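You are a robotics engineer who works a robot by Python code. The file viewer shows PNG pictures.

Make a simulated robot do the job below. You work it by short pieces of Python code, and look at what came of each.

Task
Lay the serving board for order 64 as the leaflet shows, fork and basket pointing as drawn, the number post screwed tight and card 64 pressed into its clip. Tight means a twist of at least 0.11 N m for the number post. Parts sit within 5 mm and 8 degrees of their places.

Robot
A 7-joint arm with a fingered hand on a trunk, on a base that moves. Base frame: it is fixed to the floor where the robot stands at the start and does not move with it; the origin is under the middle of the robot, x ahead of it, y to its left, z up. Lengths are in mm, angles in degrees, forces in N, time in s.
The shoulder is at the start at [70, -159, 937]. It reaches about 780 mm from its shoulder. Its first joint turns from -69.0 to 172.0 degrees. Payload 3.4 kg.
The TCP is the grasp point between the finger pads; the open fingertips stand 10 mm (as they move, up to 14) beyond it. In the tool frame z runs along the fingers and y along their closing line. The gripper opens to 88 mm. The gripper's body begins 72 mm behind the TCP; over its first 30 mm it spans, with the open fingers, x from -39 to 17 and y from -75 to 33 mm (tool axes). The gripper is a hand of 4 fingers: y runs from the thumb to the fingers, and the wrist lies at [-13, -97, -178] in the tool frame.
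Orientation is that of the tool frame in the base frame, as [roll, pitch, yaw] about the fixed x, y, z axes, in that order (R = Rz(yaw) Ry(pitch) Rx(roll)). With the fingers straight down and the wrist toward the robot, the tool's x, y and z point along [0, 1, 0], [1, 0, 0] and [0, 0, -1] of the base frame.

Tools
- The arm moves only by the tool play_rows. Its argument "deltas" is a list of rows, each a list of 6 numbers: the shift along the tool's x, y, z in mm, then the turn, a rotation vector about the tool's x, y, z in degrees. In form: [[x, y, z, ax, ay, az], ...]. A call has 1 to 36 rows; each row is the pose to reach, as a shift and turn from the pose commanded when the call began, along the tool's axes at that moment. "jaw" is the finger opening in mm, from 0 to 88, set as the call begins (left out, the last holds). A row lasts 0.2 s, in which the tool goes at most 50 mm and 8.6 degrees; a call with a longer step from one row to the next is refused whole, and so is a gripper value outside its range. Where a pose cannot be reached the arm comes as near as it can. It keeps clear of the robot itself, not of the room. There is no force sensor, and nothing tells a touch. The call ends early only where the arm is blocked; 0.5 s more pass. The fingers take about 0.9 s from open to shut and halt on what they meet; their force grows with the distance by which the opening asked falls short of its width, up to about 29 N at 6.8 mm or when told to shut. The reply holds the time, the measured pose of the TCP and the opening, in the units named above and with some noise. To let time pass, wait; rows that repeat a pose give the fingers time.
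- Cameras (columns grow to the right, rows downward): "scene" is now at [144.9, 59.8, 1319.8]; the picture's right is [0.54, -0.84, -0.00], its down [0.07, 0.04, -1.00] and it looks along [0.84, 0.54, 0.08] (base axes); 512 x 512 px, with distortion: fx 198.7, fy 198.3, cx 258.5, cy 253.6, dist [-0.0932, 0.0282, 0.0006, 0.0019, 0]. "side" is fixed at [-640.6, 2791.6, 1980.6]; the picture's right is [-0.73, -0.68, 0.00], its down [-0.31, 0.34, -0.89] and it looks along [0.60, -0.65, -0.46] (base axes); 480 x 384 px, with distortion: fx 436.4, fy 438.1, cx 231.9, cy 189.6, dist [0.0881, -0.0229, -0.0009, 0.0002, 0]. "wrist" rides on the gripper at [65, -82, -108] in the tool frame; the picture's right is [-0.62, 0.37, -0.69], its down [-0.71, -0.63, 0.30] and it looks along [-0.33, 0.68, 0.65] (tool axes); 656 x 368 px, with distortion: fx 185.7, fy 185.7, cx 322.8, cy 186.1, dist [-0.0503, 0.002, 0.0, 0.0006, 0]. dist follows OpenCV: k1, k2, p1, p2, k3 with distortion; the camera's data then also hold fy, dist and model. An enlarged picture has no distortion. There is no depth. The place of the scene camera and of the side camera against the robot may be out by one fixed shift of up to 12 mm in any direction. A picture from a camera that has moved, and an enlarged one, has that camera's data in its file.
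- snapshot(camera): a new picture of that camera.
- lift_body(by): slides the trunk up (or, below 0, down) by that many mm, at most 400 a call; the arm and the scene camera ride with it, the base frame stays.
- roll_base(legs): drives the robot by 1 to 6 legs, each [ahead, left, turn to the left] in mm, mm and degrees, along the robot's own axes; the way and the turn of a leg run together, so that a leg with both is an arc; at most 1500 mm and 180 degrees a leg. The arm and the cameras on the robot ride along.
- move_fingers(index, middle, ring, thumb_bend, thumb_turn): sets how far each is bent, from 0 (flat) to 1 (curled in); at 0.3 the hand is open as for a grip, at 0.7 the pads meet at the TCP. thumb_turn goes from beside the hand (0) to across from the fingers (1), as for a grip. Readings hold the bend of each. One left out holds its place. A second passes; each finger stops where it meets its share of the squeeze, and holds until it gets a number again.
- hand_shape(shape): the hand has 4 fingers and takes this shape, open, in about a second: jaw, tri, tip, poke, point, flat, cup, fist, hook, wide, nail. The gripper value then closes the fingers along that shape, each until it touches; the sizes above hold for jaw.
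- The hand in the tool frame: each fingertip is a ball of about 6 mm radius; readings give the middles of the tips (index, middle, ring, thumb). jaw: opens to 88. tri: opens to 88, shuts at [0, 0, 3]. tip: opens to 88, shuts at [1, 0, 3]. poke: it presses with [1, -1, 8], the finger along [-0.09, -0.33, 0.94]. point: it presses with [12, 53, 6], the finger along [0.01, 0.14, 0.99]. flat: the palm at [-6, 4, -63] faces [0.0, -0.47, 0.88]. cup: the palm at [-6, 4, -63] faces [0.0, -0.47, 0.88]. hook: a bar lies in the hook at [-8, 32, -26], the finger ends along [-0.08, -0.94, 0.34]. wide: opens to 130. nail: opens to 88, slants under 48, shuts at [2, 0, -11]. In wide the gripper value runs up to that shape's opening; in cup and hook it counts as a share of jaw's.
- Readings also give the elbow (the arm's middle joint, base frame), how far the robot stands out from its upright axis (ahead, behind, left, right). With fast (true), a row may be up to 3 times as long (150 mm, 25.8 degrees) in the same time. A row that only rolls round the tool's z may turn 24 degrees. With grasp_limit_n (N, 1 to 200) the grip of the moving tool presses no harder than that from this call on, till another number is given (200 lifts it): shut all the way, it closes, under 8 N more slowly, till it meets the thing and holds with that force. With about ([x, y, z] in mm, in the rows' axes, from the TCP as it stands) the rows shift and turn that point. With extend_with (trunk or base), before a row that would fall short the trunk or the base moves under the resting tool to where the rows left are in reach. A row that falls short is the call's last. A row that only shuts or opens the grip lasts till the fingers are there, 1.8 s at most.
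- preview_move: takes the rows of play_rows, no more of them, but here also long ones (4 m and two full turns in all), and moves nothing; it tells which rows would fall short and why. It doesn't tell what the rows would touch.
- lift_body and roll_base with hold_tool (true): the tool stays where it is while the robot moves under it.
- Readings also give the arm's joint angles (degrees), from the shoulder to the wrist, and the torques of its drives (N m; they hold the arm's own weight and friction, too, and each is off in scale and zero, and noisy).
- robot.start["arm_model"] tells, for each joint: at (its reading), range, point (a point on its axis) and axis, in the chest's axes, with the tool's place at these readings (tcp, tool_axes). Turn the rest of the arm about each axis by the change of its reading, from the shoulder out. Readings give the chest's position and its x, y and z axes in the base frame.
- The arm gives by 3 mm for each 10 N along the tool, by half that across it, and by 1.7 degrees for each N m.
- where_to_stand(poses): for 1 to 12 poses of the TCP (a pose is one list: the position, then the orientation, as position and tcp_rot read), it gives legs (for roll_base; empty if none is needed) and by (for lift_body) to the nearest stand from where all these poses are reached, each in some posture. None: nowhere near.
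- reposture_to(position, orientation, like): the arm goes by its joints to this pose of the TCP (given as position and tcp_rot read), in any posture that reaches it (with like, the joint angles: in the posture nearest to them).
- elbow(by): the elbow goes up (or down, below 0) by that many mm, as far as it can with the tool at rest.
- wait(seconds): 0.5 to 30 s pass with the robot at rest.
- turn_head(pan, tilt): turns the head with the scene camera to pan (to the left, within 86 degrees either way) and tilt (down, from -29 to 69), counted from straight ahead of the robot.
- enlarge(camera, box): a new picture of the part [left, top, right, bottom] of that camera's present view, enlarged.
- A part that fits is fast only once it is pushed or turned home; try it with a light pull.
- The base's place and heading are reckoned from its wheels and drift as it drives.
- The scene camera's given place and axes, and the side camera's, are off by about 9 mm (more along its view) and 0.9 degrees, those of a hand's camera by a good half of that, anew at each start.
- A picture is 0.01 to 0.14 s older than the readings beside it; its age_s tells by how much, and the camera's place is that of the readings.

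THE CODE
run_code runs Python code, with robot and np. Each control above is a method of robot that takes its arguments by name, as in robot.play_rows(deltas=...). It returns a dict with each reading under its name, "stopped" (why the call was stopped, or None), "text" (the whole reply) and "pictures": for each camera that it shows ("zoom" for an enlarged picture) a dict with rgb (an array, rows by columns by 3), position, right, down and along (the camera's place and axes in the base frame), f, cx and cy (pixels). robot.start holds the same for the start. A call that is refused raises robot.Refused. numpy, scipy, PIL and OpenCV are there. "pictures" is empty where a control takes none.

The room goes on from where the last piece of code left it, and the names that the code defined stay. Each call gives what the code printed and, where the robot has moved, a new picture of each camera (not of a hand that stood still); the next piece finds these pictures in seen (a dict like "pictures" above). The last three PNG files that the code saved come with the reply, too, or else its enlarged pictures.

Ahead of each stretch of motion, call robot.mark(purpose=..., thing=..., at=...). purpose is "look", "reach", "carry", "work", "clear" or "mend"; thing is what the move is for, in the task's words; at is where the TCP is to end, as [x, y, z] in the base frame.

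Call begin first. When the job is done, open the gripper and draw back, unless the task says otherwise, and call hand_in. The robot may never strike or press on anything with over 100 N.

Request:
begin()

```text
The code runs in /workdir/runs/start0.
time: 0.0
position: [405.5, -39.3, 1261.7]
tcp_rot: [-179.9, -0.2, 90.1]
width: 87.8
shape: jaw
bend: [0.3, 0.3, 0.3, 0.3, 0.97]
fingertips: [[4.3, 49.5, 1.6], [-9.4, 50.1, 3.2], [-23.1, 49.9, -0.3], [-0.6, -49.7, 0.2]]
joint angles: [164.9, 0.4, 48.1, 29.8, -37.8, -105.9, 22.2]
joint torques: [5.59, 2.35, 1.37, -2.35, -0.13, 0.51, 0.06]
elbow: [160.2, -140.9, 1203.5]
trunk travel left (down, up): [-559.0, 281.0]
robot x, y, heading: [-1.7, -2.3, -0.2]
stands out: [470.0, 250.0, 255.0, 263.0]
chest position: [0.2, -1.1, 936.3]
chest axes: [[1.0, 0.0, -0.0002], [0.0, 1.0, 0.0006], [0.0002, -0.0006, 1.0]]
head pan, tilt: [32.6, -4.6]
at 0 s; pictures: scene, wrist, side
```

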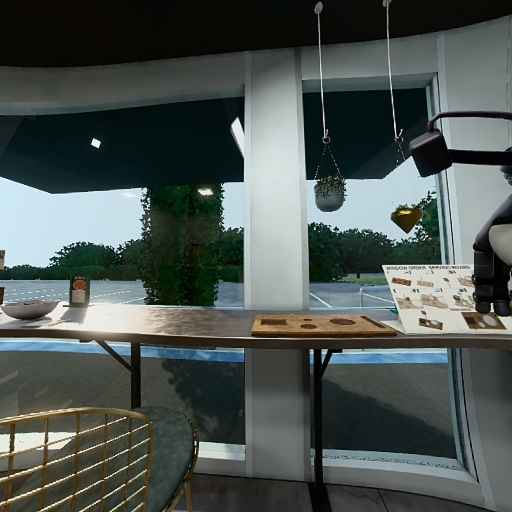

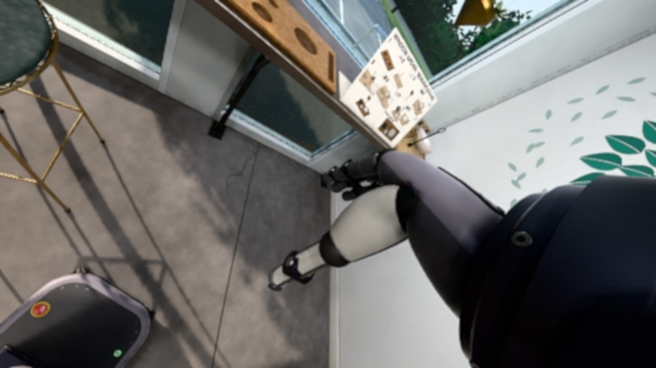

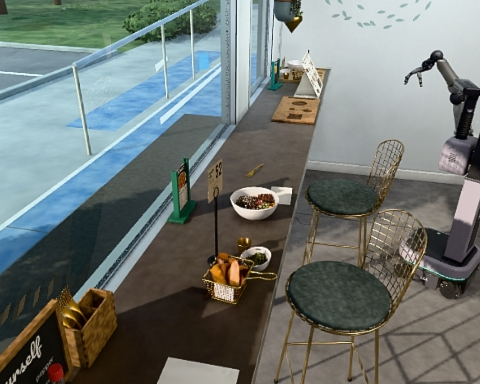

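```python
import numpy as np, cv2, json
from PIL import Image
print({k:(v if k not in('pictures','text') else None) for k,v in robot.start.items()})
for k,p in robot.start['pictures'].items():
    print(k,{a:b for a,b in p.items() if a!='rgb'})
r=robot.enlarge(camera='scene',box=[375,250,495,345])
print(r['text'])
print({a:b for a,b in r['pictures']['zoom'].items() if a!='rgb'})
r=robot.enlarge(camera='side',box=[250,40,350,130])
r=robot.enlarge(camera='side',box=[160,150,320,320])
```

```text
{'stopped': None, 'text': None, 'time': 0.0, 'position': [405.5, -39.3, 1261.7], 'tcp_rot': [-179.9, -0.2, 90.1], 'width': 87.8, 'shape': 'jaw', 'bend': [0.3, 0.3, 0.3, 0.3, 0.97], 'fingertips': [[4.3, 49.5, 1.6], [-9.4, 50.1, 3.2], [-23.1, 49.9, -0.3], [-0.6, -49.7, 0.2]], 'joint angles': [164.9, 0.4, 48.1, 29.8, -37.8, -105.9, 22.2], 'joint torques': [5.59, 2.35, 1.37, -2.35, -0.13, 0.51, 0.06], 'elbow': [160.2, -140.9, 1203.5], 'trunk travel left (down, up)': [-559.0, 281.0], 'robot x, y, heading': [-1.7, -2.3, -0.2], 'stands out': [470.0, 250.0, 255.0, 263.0], 'chest position': [0.2, -1.1, 936.3], 'chest axes': [[1.0, 0.0, -0.0002], [0.0, 1.0, 0.0006], [0.0002, -0.0006, 1.0]], 'head pan, tilt': [32.6, -4.6], 'pictures': None, 'arm_model': {'at': [164.94, 0.44, 48.14, 29.81, -37.82, -105.87, 22.18], 'range': [[-66.0, 170.0], [-23.0, 147.0], [-147.0, 147.0], [2.0, 144.0], [-164.0, 164.0], [-115.0, 115.0], [-172.0, 172.0]], 'point': [[69.8, -91.6, 0.3], [69.8, -158.2, 0.4], [91.6, -158.8, 81.4], [160.9, -139.0, 265.7], [199.7, -123.5, 354.1], [308.3, -51.1, 504.0], [341.4, -51.1, 460.1]], 'axis': [[0.0, -1.0, 0.0006], [0.9657, -0.0002, -0.2597], [0.2597, -0.0072, 0.9657], [-0.7179, 0.6674, 0.198], [0.5464, 0.364, 0.7543], [0.3027, -0.9256, 0.2274], [0.6017, 0.0005, -0.7987]], 'slides':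 [False, False, False, False, False, False, False], 'tcp': [405.2, -38.4, 326.2], 'tool_axes': [[-0.0012, 1.0, -0.0003], [1.0, 0.0012, -0.0001], [-0.0001, -0.0003, -1.0]]}}
scene {'position': array([ 144.9,   59.8, 1319.8]), 'right': array([ 5.394e-01, -8.421e-01, -6.000e-04]), 'down': array([ 0.0669,  0.0436, -0.9968]), 'along': array([0.8394, 0.5376, 0.0798]), 'f': 198.7, 'cx': 258.5, 'cy': 253.6, 'fy': 198.3, 'dist': array([-0.0932,  0.0282,  0.0006,  0.0019,  0.    ]), 'model': 'radial', 'age_s': 0.034}
wrist {'position': array([ 323.6,   25.1, 1370.1]), 'right': array([ 0.3695, -0.6208,  0.6914]), 'down': array([-0.6293, -0.7146, -0.3054]), 'along': array([ 0.6837, -0.3222, -0.6547]), 'f': 185.7, 'cx': 322.8, 'cy': 186.1, 'fy': 185.7, 'dist': array([-0.0503,  0.002 ,  0.    ,  0.0006,  0.    ]), 'model': 'radial', 'age_s': 0.032}
side {'position': array([-640.6, 2791.6, 1980.6]), 'right': array([-0.7317, -0.6816,  0.    ]), 'down': array([-0.3139,  0.337 , -0.8876]), 'along': array([ 0.605 , -0.6495, -0.4606]), 'f': 436.4, 'cx': 231.9, 'cy': 189.6, 'fy': 438.1, 'dist': array([ 0.0881, -0.0229, -0.0009,  0.0002,  0.    ]), 'model': 'radial', 'age_s': 0.036}
3.81 times; it has an f, cx and cy of its own
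{'position': array([ 144.9,   59.8, 1319.8]), 'right': array([ 5.394e-01, -8.421e-01, -6.000e-04]), 'down': array([ 0.0669,  0.0436, -0.9968]), 'along': array([0.8394, 0.5376, 0.0798]), 'f': 756.3, 'cx': -455.5, 'cy': 76.7, 'age_s': 0.034}
at 0 s; pictures: 002_zoom.png, 003_zoom.png, 004_zoom.png
```

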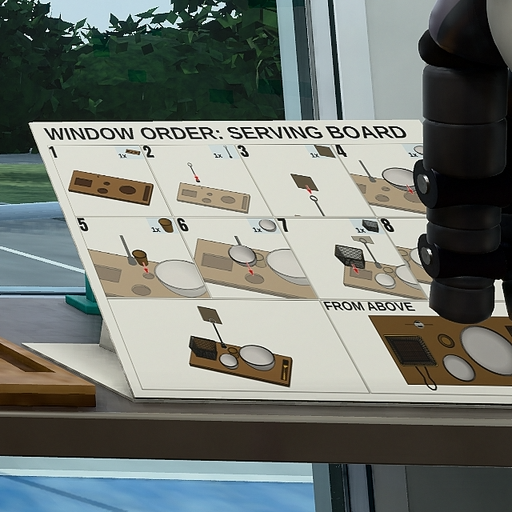

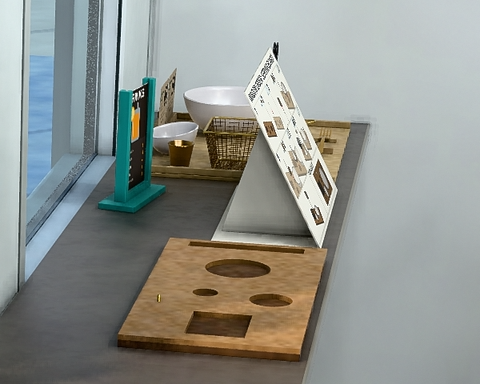

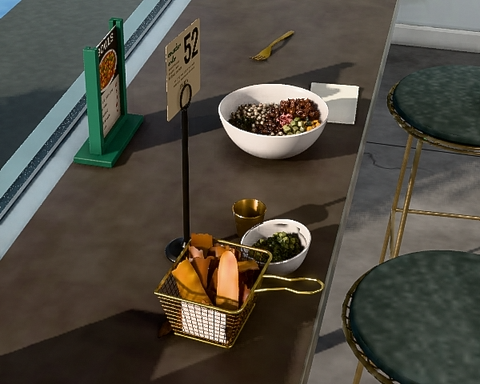

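```python
from scipy.spatial.transform import Rotation as Rot
np.set_printoptions(precision=1,suppress=True)
def ray(p,u,v):
    if 'dist' in p and p.get('dist') is not None:
        K=np.array([[p['f'],0,p['cx']],[0,p.get('fy',p['f']),p['cy']],[0,0,1]])
        xy=cv2.undistortPointsIter(np.array([[[u,v]]],float),K,np.array(p['dist'],float),None,None,(3,100,1e-9))[0,0]
    else: xy=[(u-p['cx'])/p['f'],(v-p['cy'])/p.get('fy',p['f'])]
    d=p['along']+xy[0]*p['right']+xy[1]*p['down']
    return np.array(p['position'],float),d/np.linalg.norm(d)
def onz(p,u,v,z):
    o,d=ray(p,u,v); return o+d*(z-o[2])/d[2]
def proj(p,X):
    X=np.atleast_2d(np.array(X,float))-p['position']
    c=np.stack([X@p['right'],X@p['down'],X@p['along']],1)
    K=np.array([[p['f'],0,p['cx']],[0,p.get('fy',p['f']),p['cy']],[0,0,1]])
    dist=np.array(p['dist'],float) if p.get('dist') is not None else np.zeros(5)
    return cv2.projectPoints(c,np.zeros(3),np.zeros(3),K,dist)[0][:,0]
def tri(*obs):
    A=np.zeros((3,3));b=np.zeros(3);rs=[]
    for p,u,v in obs:
        o,d=ray(p,u,v);M=np.eye(3)-np.outer(d,d);A+=M;b+=M@o;rs.append((o,M))
    X=np.linalg.solve(A,b)
    return X,[round(float(np.linalg.norm(M@(X-o))),1) for o,M in rs]
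S0=robot.start['pictures']
def zoom(cam,box,name=None):
    p=robot.enlarge(camera=cam,box=[int(b) for b in box])['pictures']['zoom']
    if name: Image.fromarray(p['rgb']).save(name)
    return p
def show(r):
    print({k:r[k] for k in r if k in('stopped','time','position','tcp_rot','width','joint angles','joint torques','elbow','trunk travel left (down, up)','robot x, y, heading','stands out','head pan, tilt')})
zb0=zoom('scene',[240,280,420,370])
zs0=zoom('side',[250,40,350,130])
robot.mark(purpose='look',thing='tray with the parts and leaflet',at=[405,-39,1262])
r=robot.turn_head(pan=-15,tilt=12);show(r)
```

```text
{'stopped': None, 'time': 1.6, 'position': [405.2, -39.3, 1261.3], 'tcp_rot': [-179.9, -0.2, 90.1], 'width': 87.8, 'joint angles': [165.1, 0.7, 48.2, 30.4, -37.8, -105.7, 22.4], 'joint torques': [5.59, 2.16, 1.39, -2.34, -0.12, 0.49, 0.06], 'elbow': [160.1, -137.6, 1202.0], 'trunk travel left (down, up)': [-559.0, 281.0], 'robot x, y, heading': [-1.7, -2.3, -0.2], 'stands out': [469.0, 250.0, 255.0, 263.0], 'head pan, tilt': [-15.0, 12.1]}
at 2 s; pictures: scene, wrist, side, 005_zoom.png, 006_zoom.png
```

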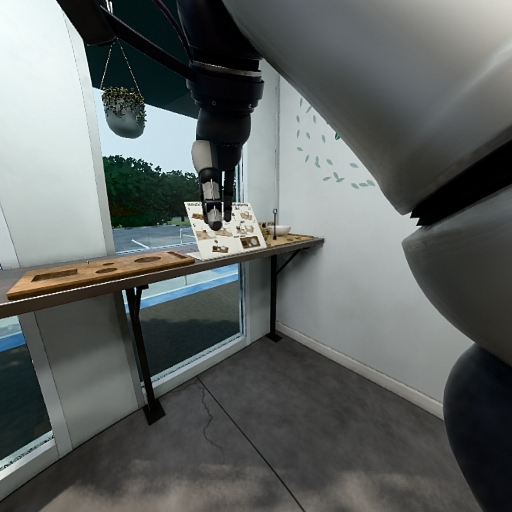

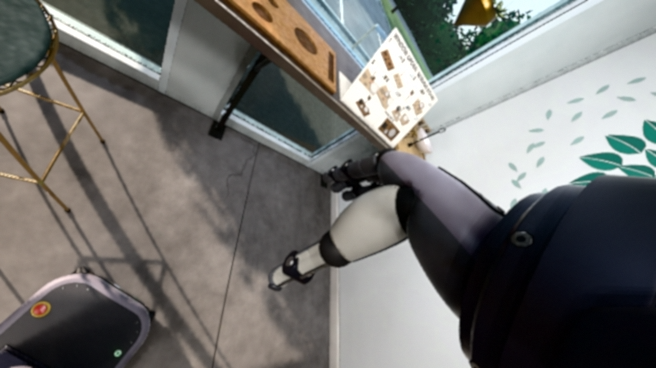

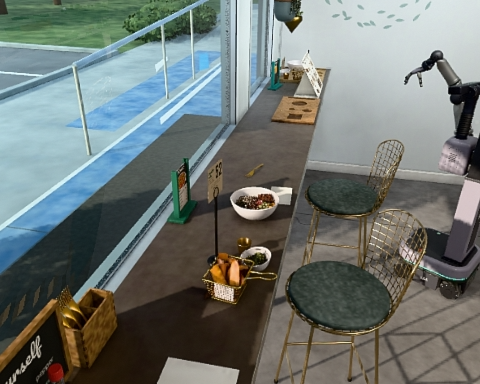

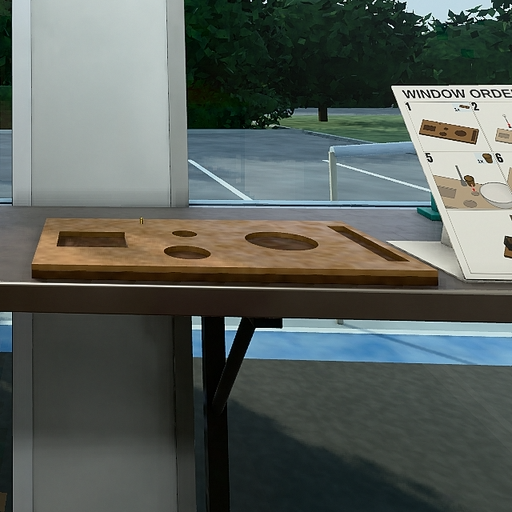

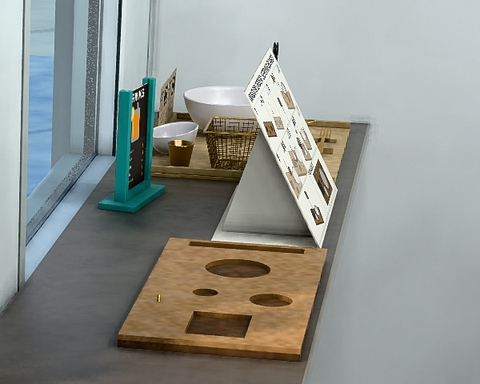

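```python
for n,a,b in [('NL',(32,265),(301,350)),('NR',(438,271),(327,250)),('FL',(46,219),(117,335)),('FR',(343,222),(169,238)),('stud',(142,223),(158,301)),('leaf TL',(391,86),(271,45)),('leaf BL',(465,279),(320,248))]:
    print(n,*tri((zb0,*a),(zs0,*b)))
z1=zoom('scene',[245,190,331,276])
z2=zoom('scene',[180,190,266,276])
zs1=zoom('side',[268,42,348,106])
```

```text
NL [ 785.2  502.2 1081.4] [1.1, 1.1]
NR [1053.6   18.2 1081.1] [1.8, 1.8]
FL [1023.   634.3 1083.5] [0.2, 0.2]
FR [1293.1  148.1 1083.4] [2.0, 2.0]
stud [1079.7  459.8 1085.3] [1.1, 1.1]
leaf TL [1181.4   53.2 1372.1] [36.6, 36.6]
leaf BL [1087.   -13.5 1069.2] [0.6, 0.6]
at 2 s; pictures: 009_zoom.png, 010_zoom.png, 011_zoom.png
```

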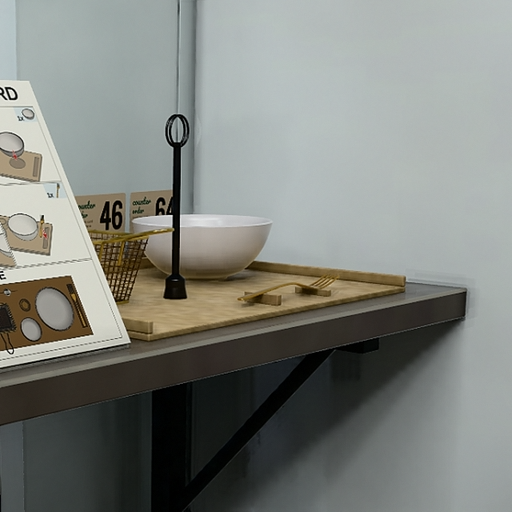

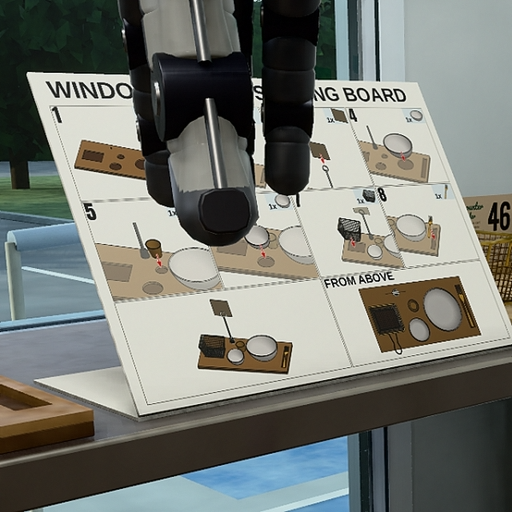

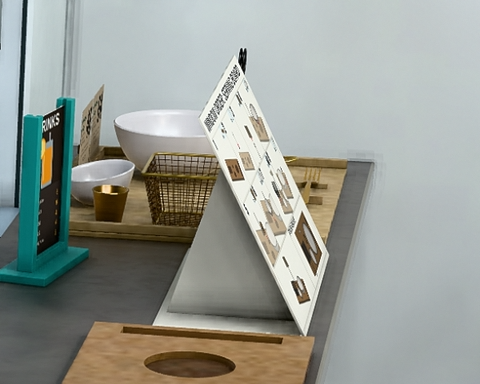

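```python
TH=np.radians(29.0)
RC=Rot.from_euler('z',TH).as_matrix()   # counter frame -> base frame
toC=lambda X: np.array(X,float)@RC
toB=lambda X: np.array(X,float)@RC.T
sc=seen['scene']
for uv in [(280,335),(445,425),(360,376),(155,418),(275,339)]:
    print(uv,toC(onz(sc,*uv,0)))
for n,uv in [('counter corner',(466,291)),('tray NL',(148,339)),('tray NR',(405,291)),('post',(175,298)),('bowl',(207,277)),('fork a',(242,303)),('fork b',(335,283)),('leaf BR',(130,343))]:
    print(n,toC(onz(z1,*uv,1066)))
print(toC(tri((z1,177,115),(zs1,243,48))[0]), tri((z1,177,115),(zs1,243,48))[1])
print(toC(tri((z1,466,291),(zs1,376,163))[0]))
print(toC(tri((z2,27,72),(zs1,200,116))[0]),toC(tri((z2,418,83),(zs1,236,54))[0]))
AM=robot.start['arm_model']
Q0=np.array(AM['at']);PT=np.array(AM['point']);AX=np.array(AM['axis']);AX/=np.linalg.norm(AX,axis=1)[:,None]
RNG=np.array(AM['range']);T0=np.array(AM['tcp']);R0=np.array(AM['tool_axes']).T
def fk(q,full=False):
    R=np.eye(3);t=np.zeros(3);pts=[];axs=[]
    for i in range(7):
        pts.append(R@PT[i]+t);axs.append(R@AX[i])
        Ri=Rot.from_rotvec(AX[i]*np.radians(q[i]-Q0[i])).as_matrix()
        t=t+R@(PT[i]-Ri@PT[i]);R=R@Ri
    p=R@T0+t;Rt=R@R0
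    return (p,Rt,np.array(pts),np.array(axs)) if full else (p,Rt)
print(fk(r['joint angles'],True))
print(np.linalg.norm(np.diff(PT,axis=0),axis=1), R0.T@(PT[5]-T0),R0.T@(PT[6]-T0))
import inspect
print([m for m in dir(robot) if not m.startswith('_')])
```

```text
(280, 335) [ 1303.7 -1558.4     0. ]
(445, 425) [  -27.8 -1563.4     0. ]
(360, 376) [  483.6 -1583.6     0. ]
(155, 418) [1270.8 -278.8    0. ]
(275, 339) [ 1295.2 -1468.6     0. ]
counter corner [  914.8 -1618.4  1066. ]
tray NL [  965.1 -1016.9  1066. ]
tray NR [  974.4 -1557.3  1066. ]
post [ 1153.2 -1274.   1066. ]
bowl [ 1270.8 -1481.3  1066. ]
fork a [ 1061.5 -1301.8  1066. ]
fork b [ 1092.6 -1561.2  1066. ]
leaf BR [ 962.  -985.5 1066. ]
[ 1097.9 -1207.1  1300.6] [4.4, 4.4]
[  905.7 -1599.3  1065. ]
[1091.4 -529.3 1333.4] [1087.6 -957.5 1334.5]
(array([405. , -38.6, 325.6]), array([[-0.,  1., -0.],
       [ 1.,  0.,  0.],
       [ 0., -0., -1.]]), array([[  69.8,  -91.6,    0.3],
       [  69.8, -158.2,    0.4],
       [  91.4, -159.2,   81.5],
       [ 160.2, -140.3,  266. ],
       [ 199.3, -124.4,  354.2],
       [ 308.4,  -51.4,  503.5],
       [ 341.4,  -51.4,  459.5]]), array([[ 0. , -1. ,  0. ],
       [ 1. , -0. , -0.3],
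       [ 0.3, -0. ,  1. ],
       [-0.7,  0.7,  0.2],
       [ 0.5,  0.4,  0.8],
       [ 0.3, -0.9,  0.2],
       [ 0.6,  0. , -0.8]]))
[ 66.6  83.9 197.9  97.8 198.8  55. ] [ -12.6  -96.9 -177.8] [ -12.7  -63.8 -133.9]
['Refused', 'start']
at 2 s; pictures: none, as the robot has not moved
```

```python
LAST={'r':r}
def upd(r):
    LAST['r']=r
    if r.get('stopped'): print('STOPPED:',r['stopped'])
    return r
def leg_to(n,l,hd=29.0):
    x,y,h=LAST['r']['robot x, y, heading']
    B=toB([n,l,0])[:2]-np.array([x,y])
    dth=np.radians(hd-h); a=np.radians(h)+dth/2
    c,s=np.cos(a),np.sin(a)
    v=np.array([c*B[0]+s*B[1],-s*B[0]+c*B[1]])
    if abs(dth)>1e-6: v*= (dth/2)/np.sin(dth/2)
    return [float(v[0]),float(v[1]),float(np.degrees(dth))]
robot.mark(purpose='reach',thing='number post',at=[float(v) for v in toB([905,-1090,1540])])
r=upd(robot.lift_body(by=278));show(r)
r=upd(robot.roll_base(legs=[leg_to(500,-1050)]));show(r)
r=upd(robot.turn_head(pan=0,tilt=32));show(r)
print(toC(r['robot x, y, heading'][:2]+[0]))
```

```text
{'stopped': None, 'time': 5.5, 'position': [406.0, -40.0, 1540.0], 'tcp_rot': [-179.8, -0.1, 90.1], 'width': 87.8, 'joint angles': [165.2, 0.7, 48.1, 30.6, -37.7, -105.5, 22.4], 'joint torques': [6.13, 2.95, 1.29, -2.22, -0.06, 0.6, 0.1], 'elbow': [156.6, -142.1, 1481.7], 'trunk travel left (down, up)': [-837.0, 3.0], 'robot x, y, heading': [-1.7, -2.3, -0.2], 'stands out': [470.0, 250.0, 255.0, 263.0], 'head pan, tilt': [-15.0, 12.1]}
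{'stopped': None, 'time': 11.7, 'position': [1326.6, -505.7, 1540.5], 'tcp_rot': [180.0, -0.1, 120.3], 'width': 87.8, 'joint angles': [165.1, 0.7, 48.1, 30.5, -37.7, -105.6, 22.4], 'joint torques': [5.88, 3.03, 1.28, -2.17, -0.14, 0.55, 0.06], 'elbow': [1166.1, -719.1, 1483.6], 'trunk travel left (down, up)': [-838.0, 2.0], 'robot x, y, heading': [955.8, -676.2, 30.2], 'stands out': [469.0, 234.0, 255.0, 254.0], 'head pan, tilt': [-15.0, 12.1]}
{'stopped': None, 'time': 12.9, 'position': [1328.3, -506.2, 1540.2], 'tcp_rot': [180.0, -0.1, 120.3], 'width': 87.8, 'joint angles': [165.1, 0.7, 48.1, 30.5, -37.7, -105.6, 22.4], 'joint torques': [5.62, 2.19, 1.38, -2.32, -0.1, 0.52, 0.06], 'elbow': [1166.1, -719.1, 1483.6], 'trunk travel left (down, up)': [-838.0, 2.0], 'robot x, y, heading': [955.8, -676.2, 30.2], 'stands out': [470.0, 234.0, 255.0, 254.0], 'head pan, tilt': [0.0, 31.9]}
[  508.1 -1054.8     0. ]
at 13 s; pictures: scene, wrist, side
```

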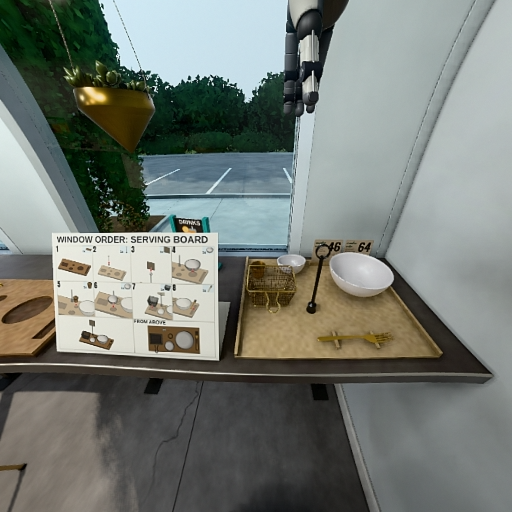

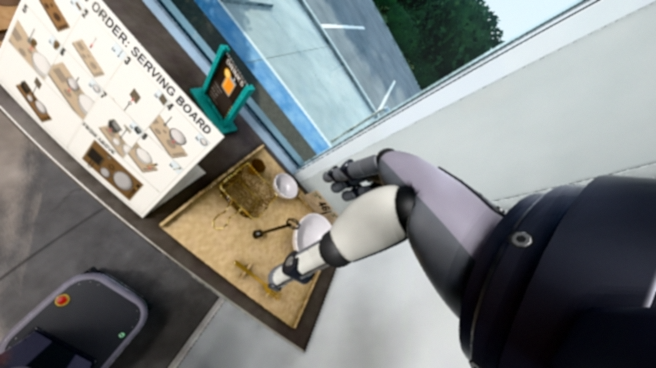

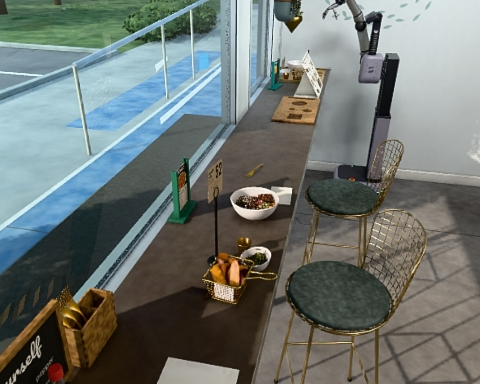

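```python
A_sc=seen['scene'];A_wr=seen['wrist']
a=zoom('scene',[50,230,140,320]);b=zoom('scene',[130,232,220,322]);c=zoom('scene',[128,300,214,366])
print(a['rgb'].shape,c['rgb'].shape)
Image.fromarray(a['rgb']).resize((1024,1024),Image.LANCZOS).save('a.png')
Image.fromarray(b['rgb']).resize((1024,1024),Image.LANCZOS).save('b.png')
Image.fromarray(c['rgb']).resize((1024,1024),Image.LANCZOS).save('c.png')
```

```text
(512, 512, 3) (512, 512, 3)
at 13 s; pictures: a.png, b.png, c.png
```

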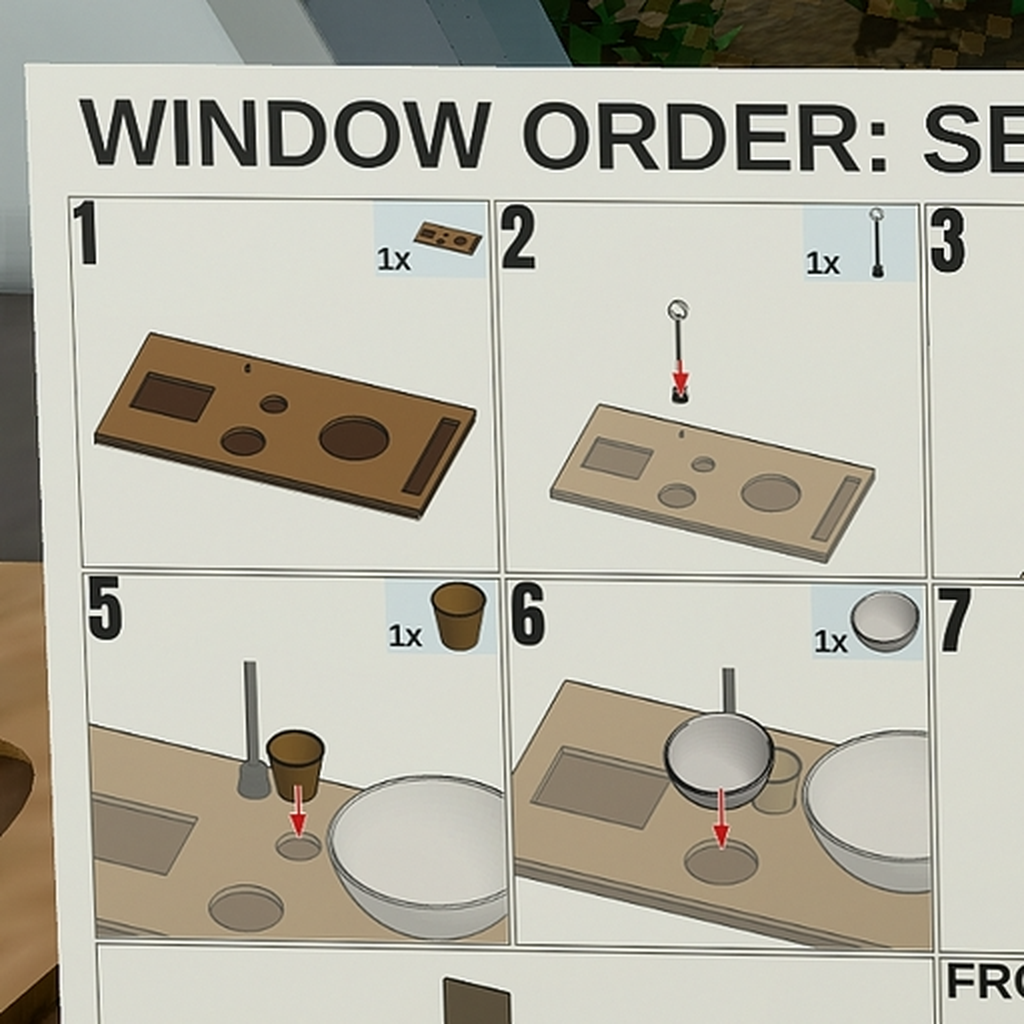

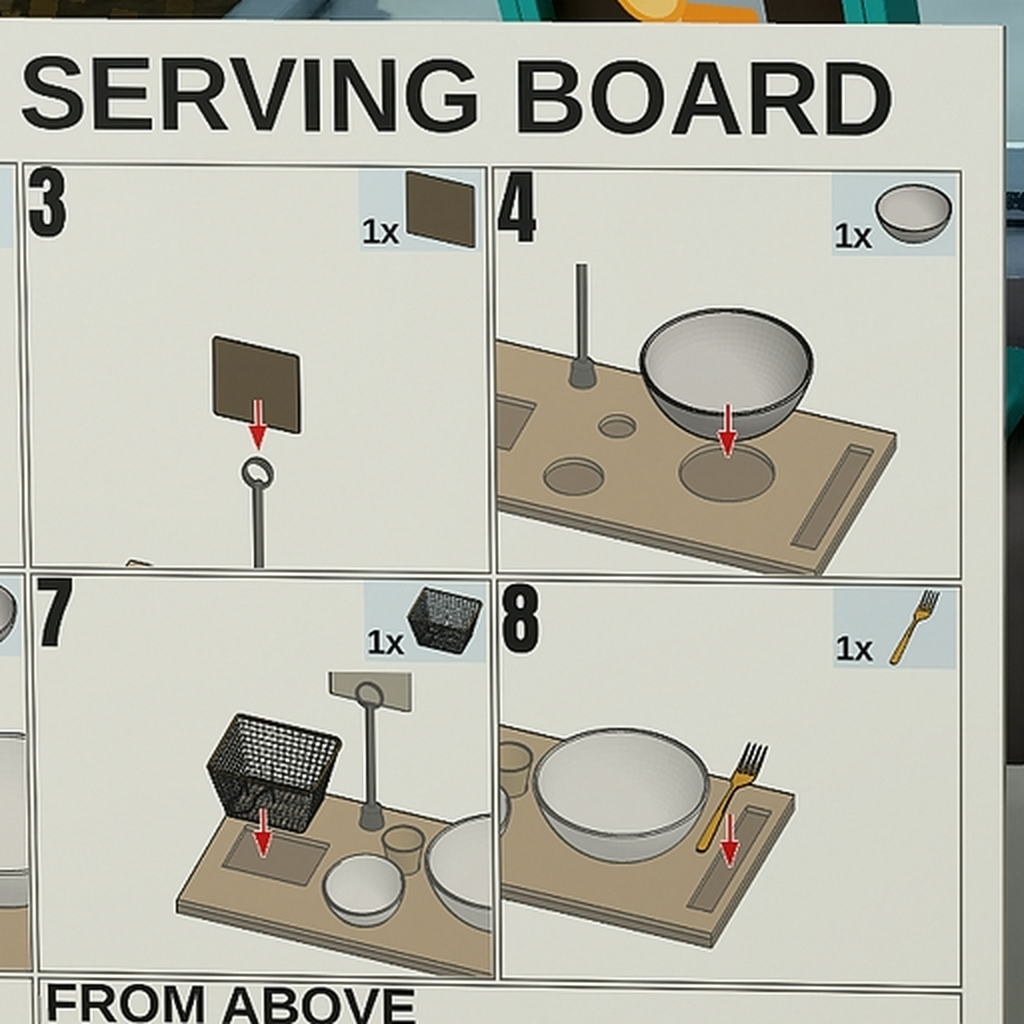

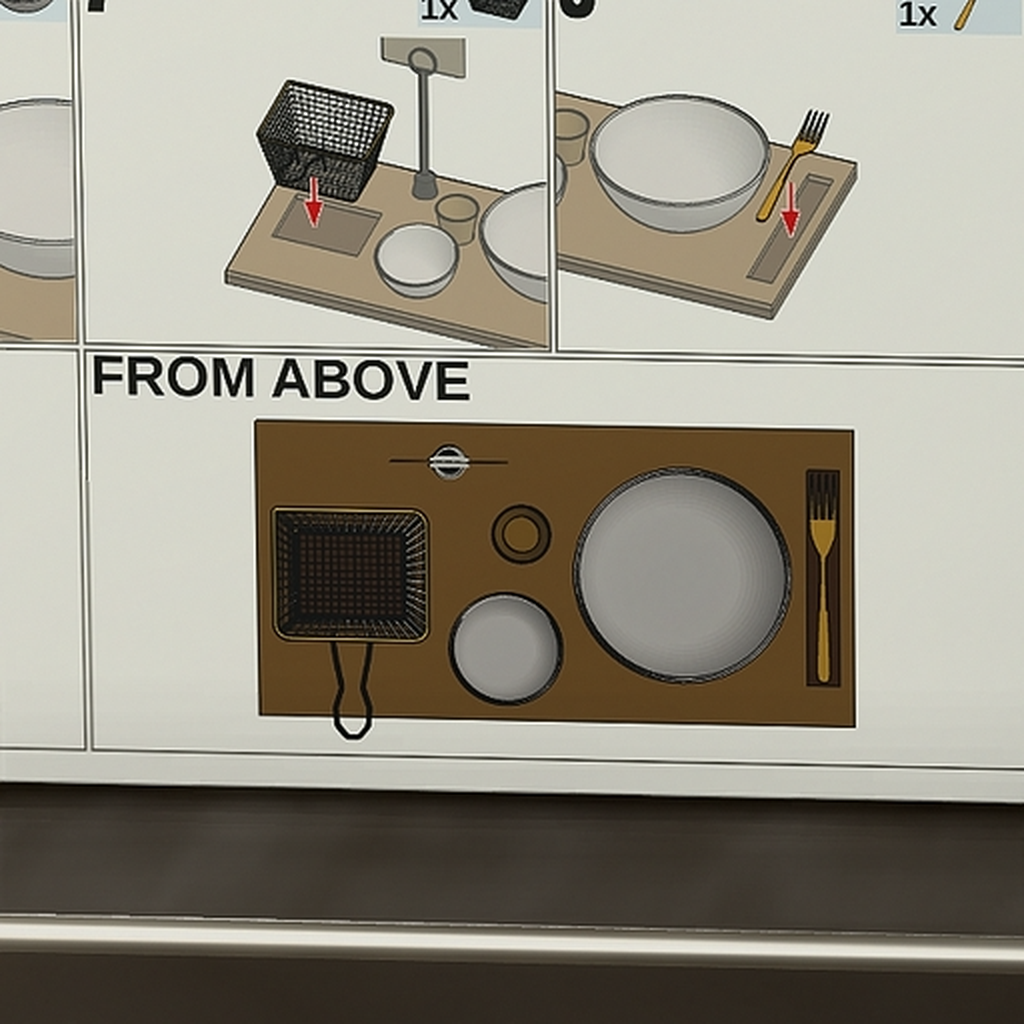

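```python
def big(p,name,s=2):
    im=Image.fromarray(p['rgb']);im.resize((im.width*s,im.height*s),Image.LANCZOS).save(name)
A_post=zoom('scene',[275,232,361,318]);A_bask=zoom('scene',[230,240,316,326]);A_bowl=zoom('scene',[310,228,396,314]);A_fork=zoom('scene',[312,295,398,381]);A_tray=zoom('scene',[225,190,450,415])
big(A_post,'a.png');big(A_bask,'b.png');big(A_bowl,'c.png')
```

```text
at 13 s; pictures: a.png, b.png, c.png
```

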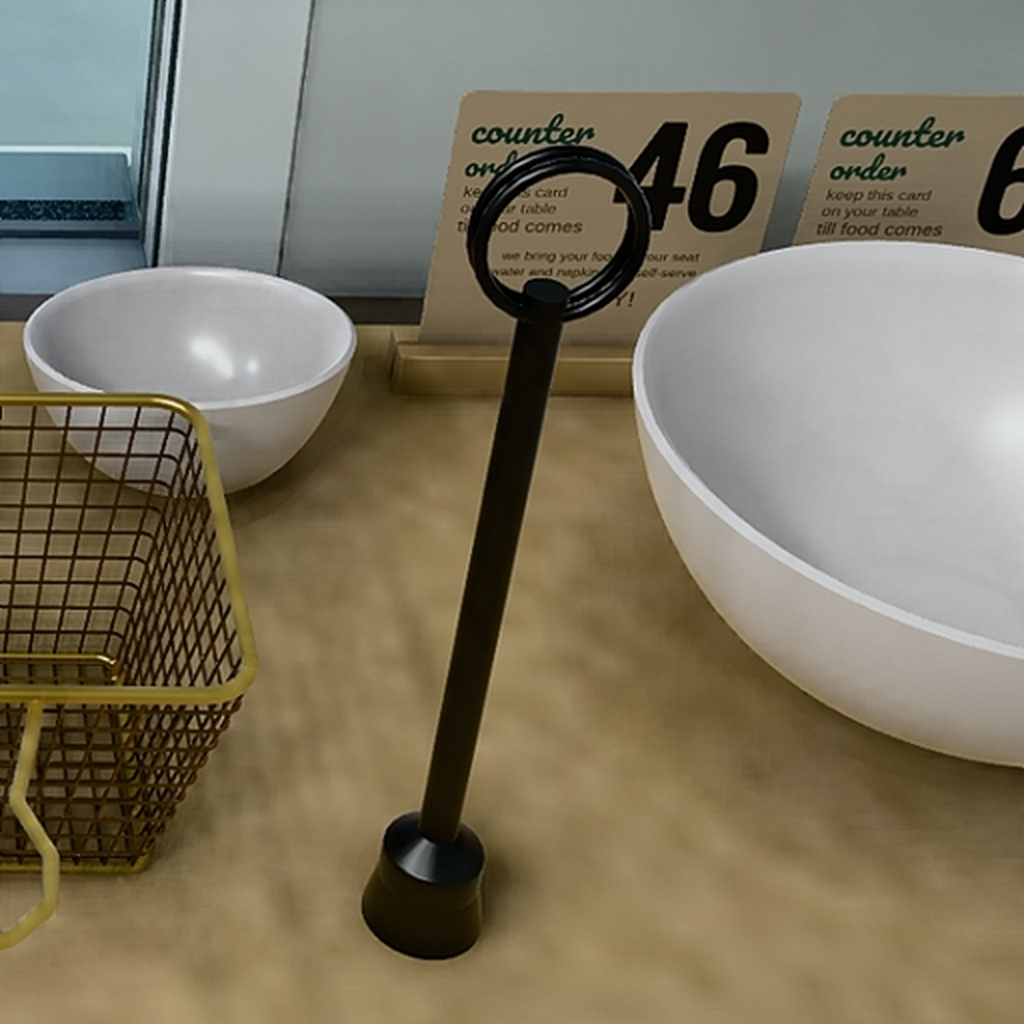

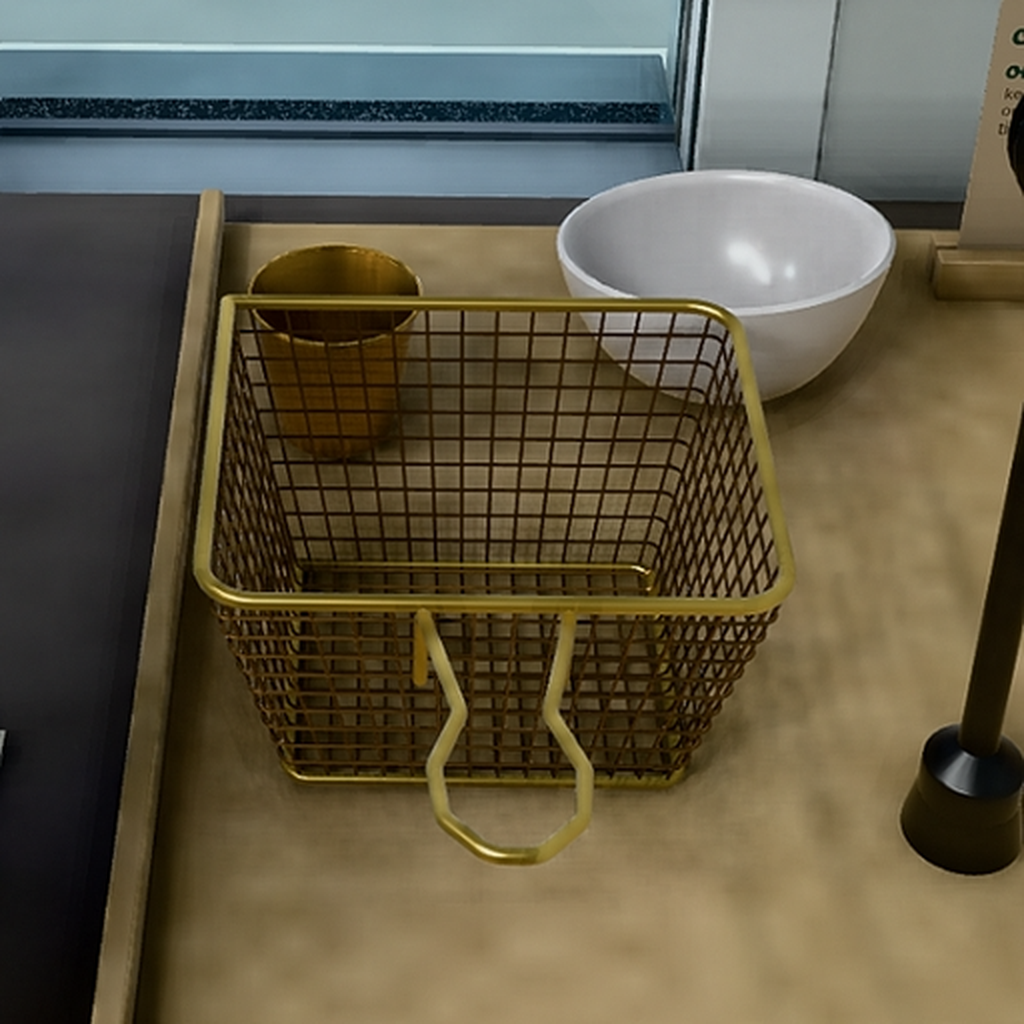

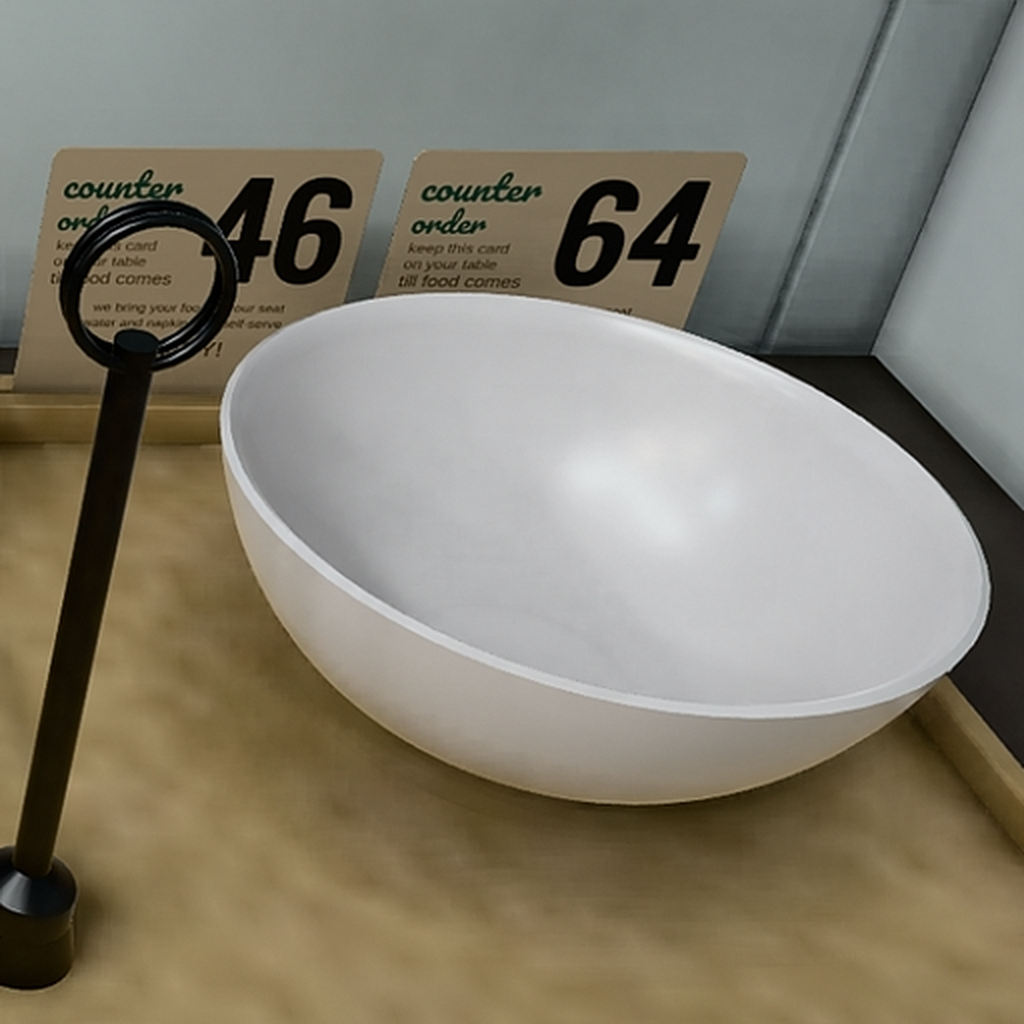

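```python
big(A_fork,'a.png');big(A_tray,'b.png')
A_w=zoom('wrist',[205,140,345,260]);big(A_w,'c.png',1);print(A_w['rgb'].shape)
```

```text
(373, 656, 3)
at 13 s; pictures: a.png, b.png, c.png
```

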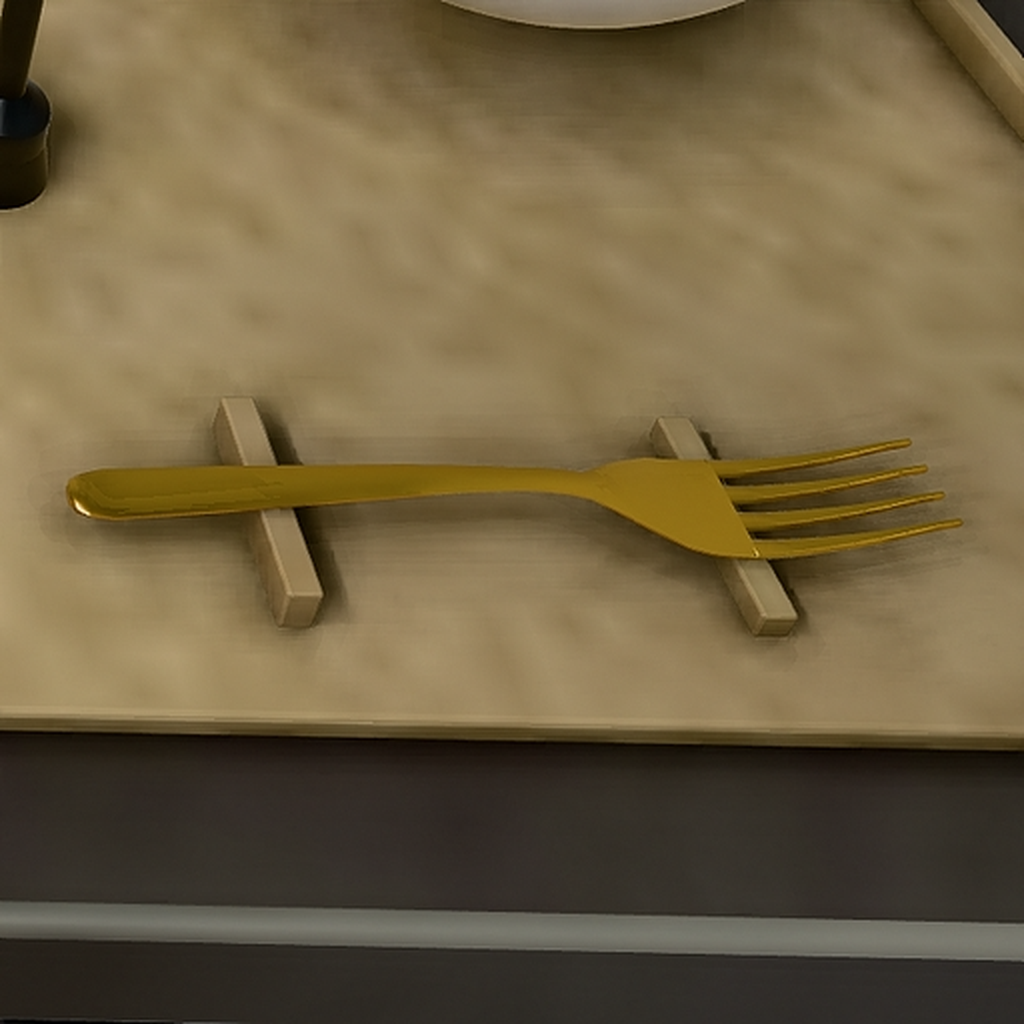

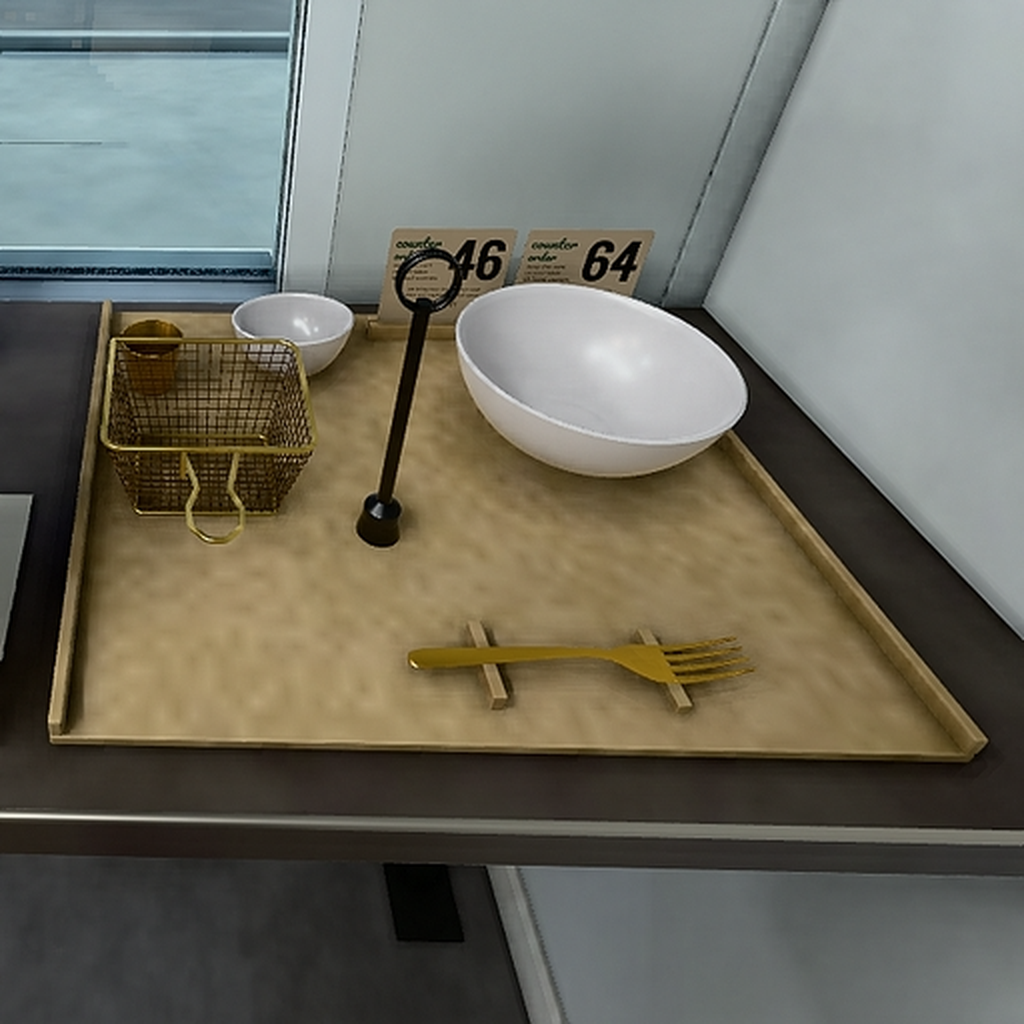

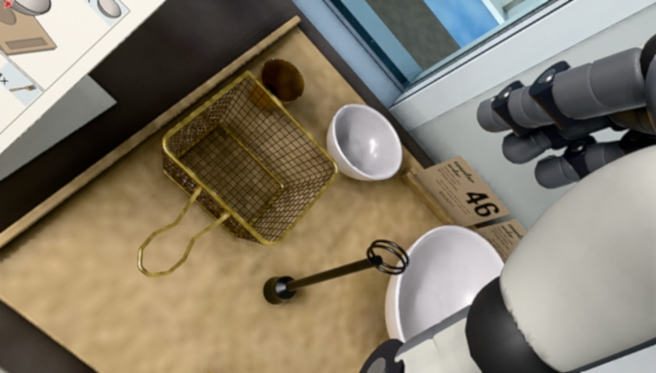

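```python
h=lambda u,v:(u/2-0.25,v/2-0.25)
def tC(*o):
    X,e=tri(*o);return toC(X),e
print('stem top',tC((A_post,*h(546,291)),(A_w,375,259)))
print('ring ctr',tC((A_post,*h(560,232)),(A_w,388,257)))
print('cone top',tC((A_post,*h(440,835)),(A_w,291,286)))
print('small bowl rim',tC((A_post,*h(190,337)),(A_w,365,142)))
print('cup rim',tC((A_bask,*h(336,294)),(A_w,283,79)))
print('basket FL',tC((A_bask,*h(226,298)),(A_w,250,72)))
print('basket handle root L',tC((A_bask,*h(424,610)),(A_w,200,189)))
print('basket handle root R',tC((A_bask,*h(570,612)),(A_w,228,214)))
print('basket handle tip',tC((A_bask,*h(512,857)),(A_w,142,270)))
print('tray far left rail',tC((A_bask,*h(212,191)),(A_w,296,17)))
print('card46 TL',tC((A_post,*h(466,91)),(A_w,463,155)))
for n,uv in [('NL',(52,738)),('NR',(972,758)),('FL',(115,312)),('post',(378,528))]:
    print(n,toC(onz(A_tray,*h(*uv),1070)))
print(toC(A_sc['position']),toC(A_wr['position']))
pv=robot.preview_move(deltas=[[-100,150,200,0,0,0]])
print(pv)
```

```text
stem top (array([ 1044.4, -1179.3,  1285.2]), [6.5, 6.5])
ring ctr (array([ 1046.2, -1181.2,  1297.4]), [5.6, 5.6])
cone top (array([ 1048.7, -1183.1,  1134.9]), [5.0, 5.0])
small bowl rim (array([ 1206.7, -1141.2,  1165.3]), [5.9, 5.9])
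cup rim (array([ 1190.1, -1035. ,  1158.1]), [4.8, 4.8])
basket FL (array([ 1147.9, -1009.8,  1186.4]), [3.4, 3.4])
basket handle root L (array([ 1036.2, -1057.3,  1185.7]), [4.7, 4.7])
basket handle root R (array([ 1036.9, -1087.5,  1185. ]), [5.2, 5.2])
basket handle tip (array([  960.1, -1071.2,  1197.1]), [5.7, 5.7])
tray far left rail (array([1279.8, -994. , 1133.5]), [5.0, 5.0])
card46 TL (array([ 1254.5, -1222.4,  1218.8]), [4.3, 4.3])
NL [ 932.3 -990.2 1070. ]
NR [  932.2 -1488.3  1070. ]
FL [1358.9 -998.6 1070. ]
post [ 1087.4 -1200.6  1070. ]
[  671.2 -1052.6  1524.7] [  832.2 -1023.5  1648.5]
{'stopped': None, 'text': 'every row is in reach\nfingertips at the last pose, as now bent (base frame): [[1547.0, -486.0, 1338.0], [1555.0, -498.0, 1337.0], [1562.0, -510.0, 1340.0], [1464.0, -541.0, 1339.0]]', 'every row is in reach': '', 'fingertips at the last pose, as now bent (base frame)': [[1547.0, -486.0, 1338.0], [1555.0, -498.0, 1337.0], [1562.0, -510.0, 1340.0], [1464.0, -541.0, 1339.0]], 'pictures': {}}
at 13 s; pictures: scene, wrist, side
```

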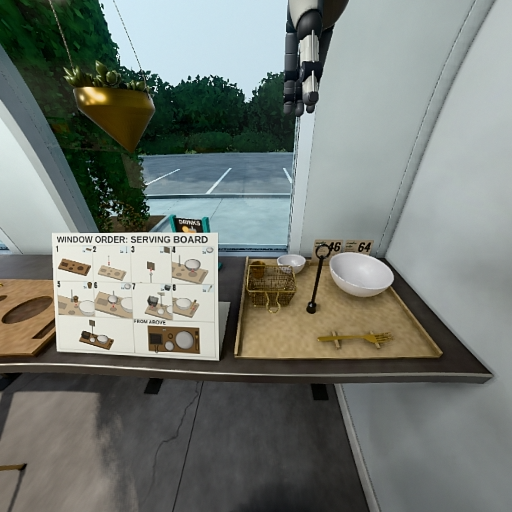

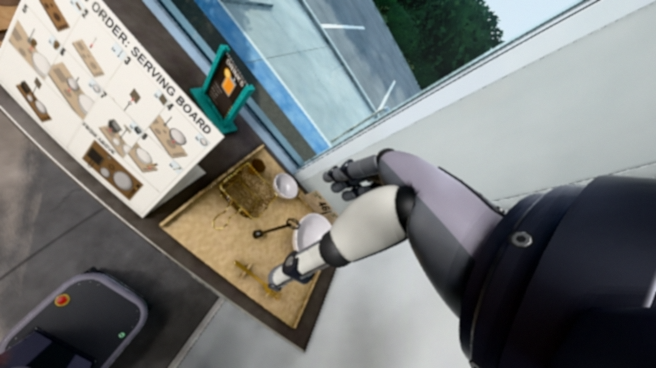

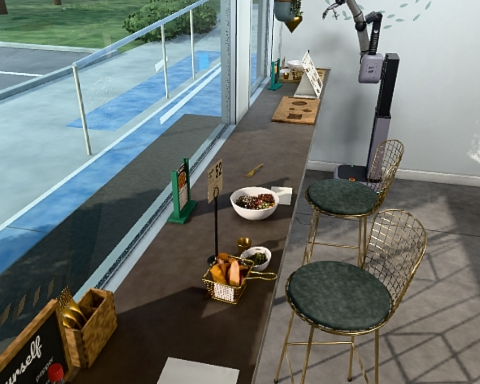

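```python
import time;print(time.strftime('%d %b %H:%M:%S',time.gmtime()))
from scipy.optimize import least_squares, minimize
def Rdown(yaw,pitch=0,roll=0):
    # tool z down; tool y (thumb->fingers) at yaw deg left of +x ; pitch>0 leans fingers toward +tool y
    Rb=np.array([[0,1,0],[1,0,0],[0,0,-1]],float).T
    return Rot.from_euler('z',yaw,degrees=True).as_matrix()@Rb@Rot.from_euler('x',-pitch,degrees=True).as_matrix()@Rot.from_euler('y',roll,degrees=True).as_matrix()
def jac(q):
    p,R,pts,axs=fk(q,True)
    J=np.vstack([np.cross(axs,p-pts).T,axs.T*200])*np.pi/180
    return p,R,pts,J
def ik(p,R,q0,it=60,mid=0.0,margin=2):
    q=np.array(q0,float)
    for k in range(it):
        pp,RR,pts,J=jac(q)
        e=np.r_[p-pp,Rot.from_matrix(R@RR.T).as_rotvec()*200]
        act=np.ones(7)
        for _ in range(3):
            Ja=J*act
            Ji=Ja.T@np.linalg.inv(Ja@Ja.T+0.05*np.eye(6))
            dq=Ji@e
            if mid and k<it-10:
                c=RNG.mean(1);hw=(RNG[:,1]-RNG[:,0])/2
                g=-((q-c)/hw)**7*mid
                dq+=(np.eye(7)-Ji@Ja)@(g*act)
            bad=((q+dq>RNG[:,1]-margin)&(dq>0)|(q+dq<RNG[:,0]+margin)&(dq<0))&(act>0)
            if not bad.any():break
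            act[bad]=0
        dq*=min(1,12/max(1e-9,np.abs(dq).max()))
        q=np.clip(q+dq,RNG[:,0]+margin,RNG[:,1]-margin)
        if not mid and np.linalg.norm(e)<0.05:break
    pp,RR,pts,J=jac(q)
    return q,np.linalg.norm(np.r_[p-pp,Rot.from_matrix(R@RR.T).as_rotvec()*200]),pts
qn=np.array(LAST['r']['joint angles']);print(LAST['r']['chest position'])
for X,Y in [(480,-160),(480,0),(480,-320),(400,-160),(560,-160),(560,-300),(400,0),(400,-300)]:
    p=np.array([X,Y,1275-1216.])
    qs,e,_=ik(p,Rdown(0),qn,mid=10)
    out=[]
    for sg in (1,-1):
        q=qs;last=0
        for y in range(10,270,10):
            q2,e,pts=ik(p,Rdown(sg*y),q,it=25,mid=10)
            if e>1:break
            q=q2;last=sg*y;el=pts[3]
        out.append((last,q.round(),el.round()))
    print(X,Y,qs.round(),out)
print('planters',tC((S0['scene'],329,211),(S0['side'],282,21)),tC((S0['scene'],407,233),(S0['side'],294,33)),tC((S0['scene'],407,233),(A_sc,131,151)))
```

```text
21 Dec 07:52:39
[957.5, -676.0, 1215.7]
Traceback (most recent call last):
  File "code10", line 44, in <module>
    out.append((last,q.round(),el.round()))
                               ^^
NameError: name 'el' is not defined
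at 13 s; pictures: none, as the robot has not moved
```

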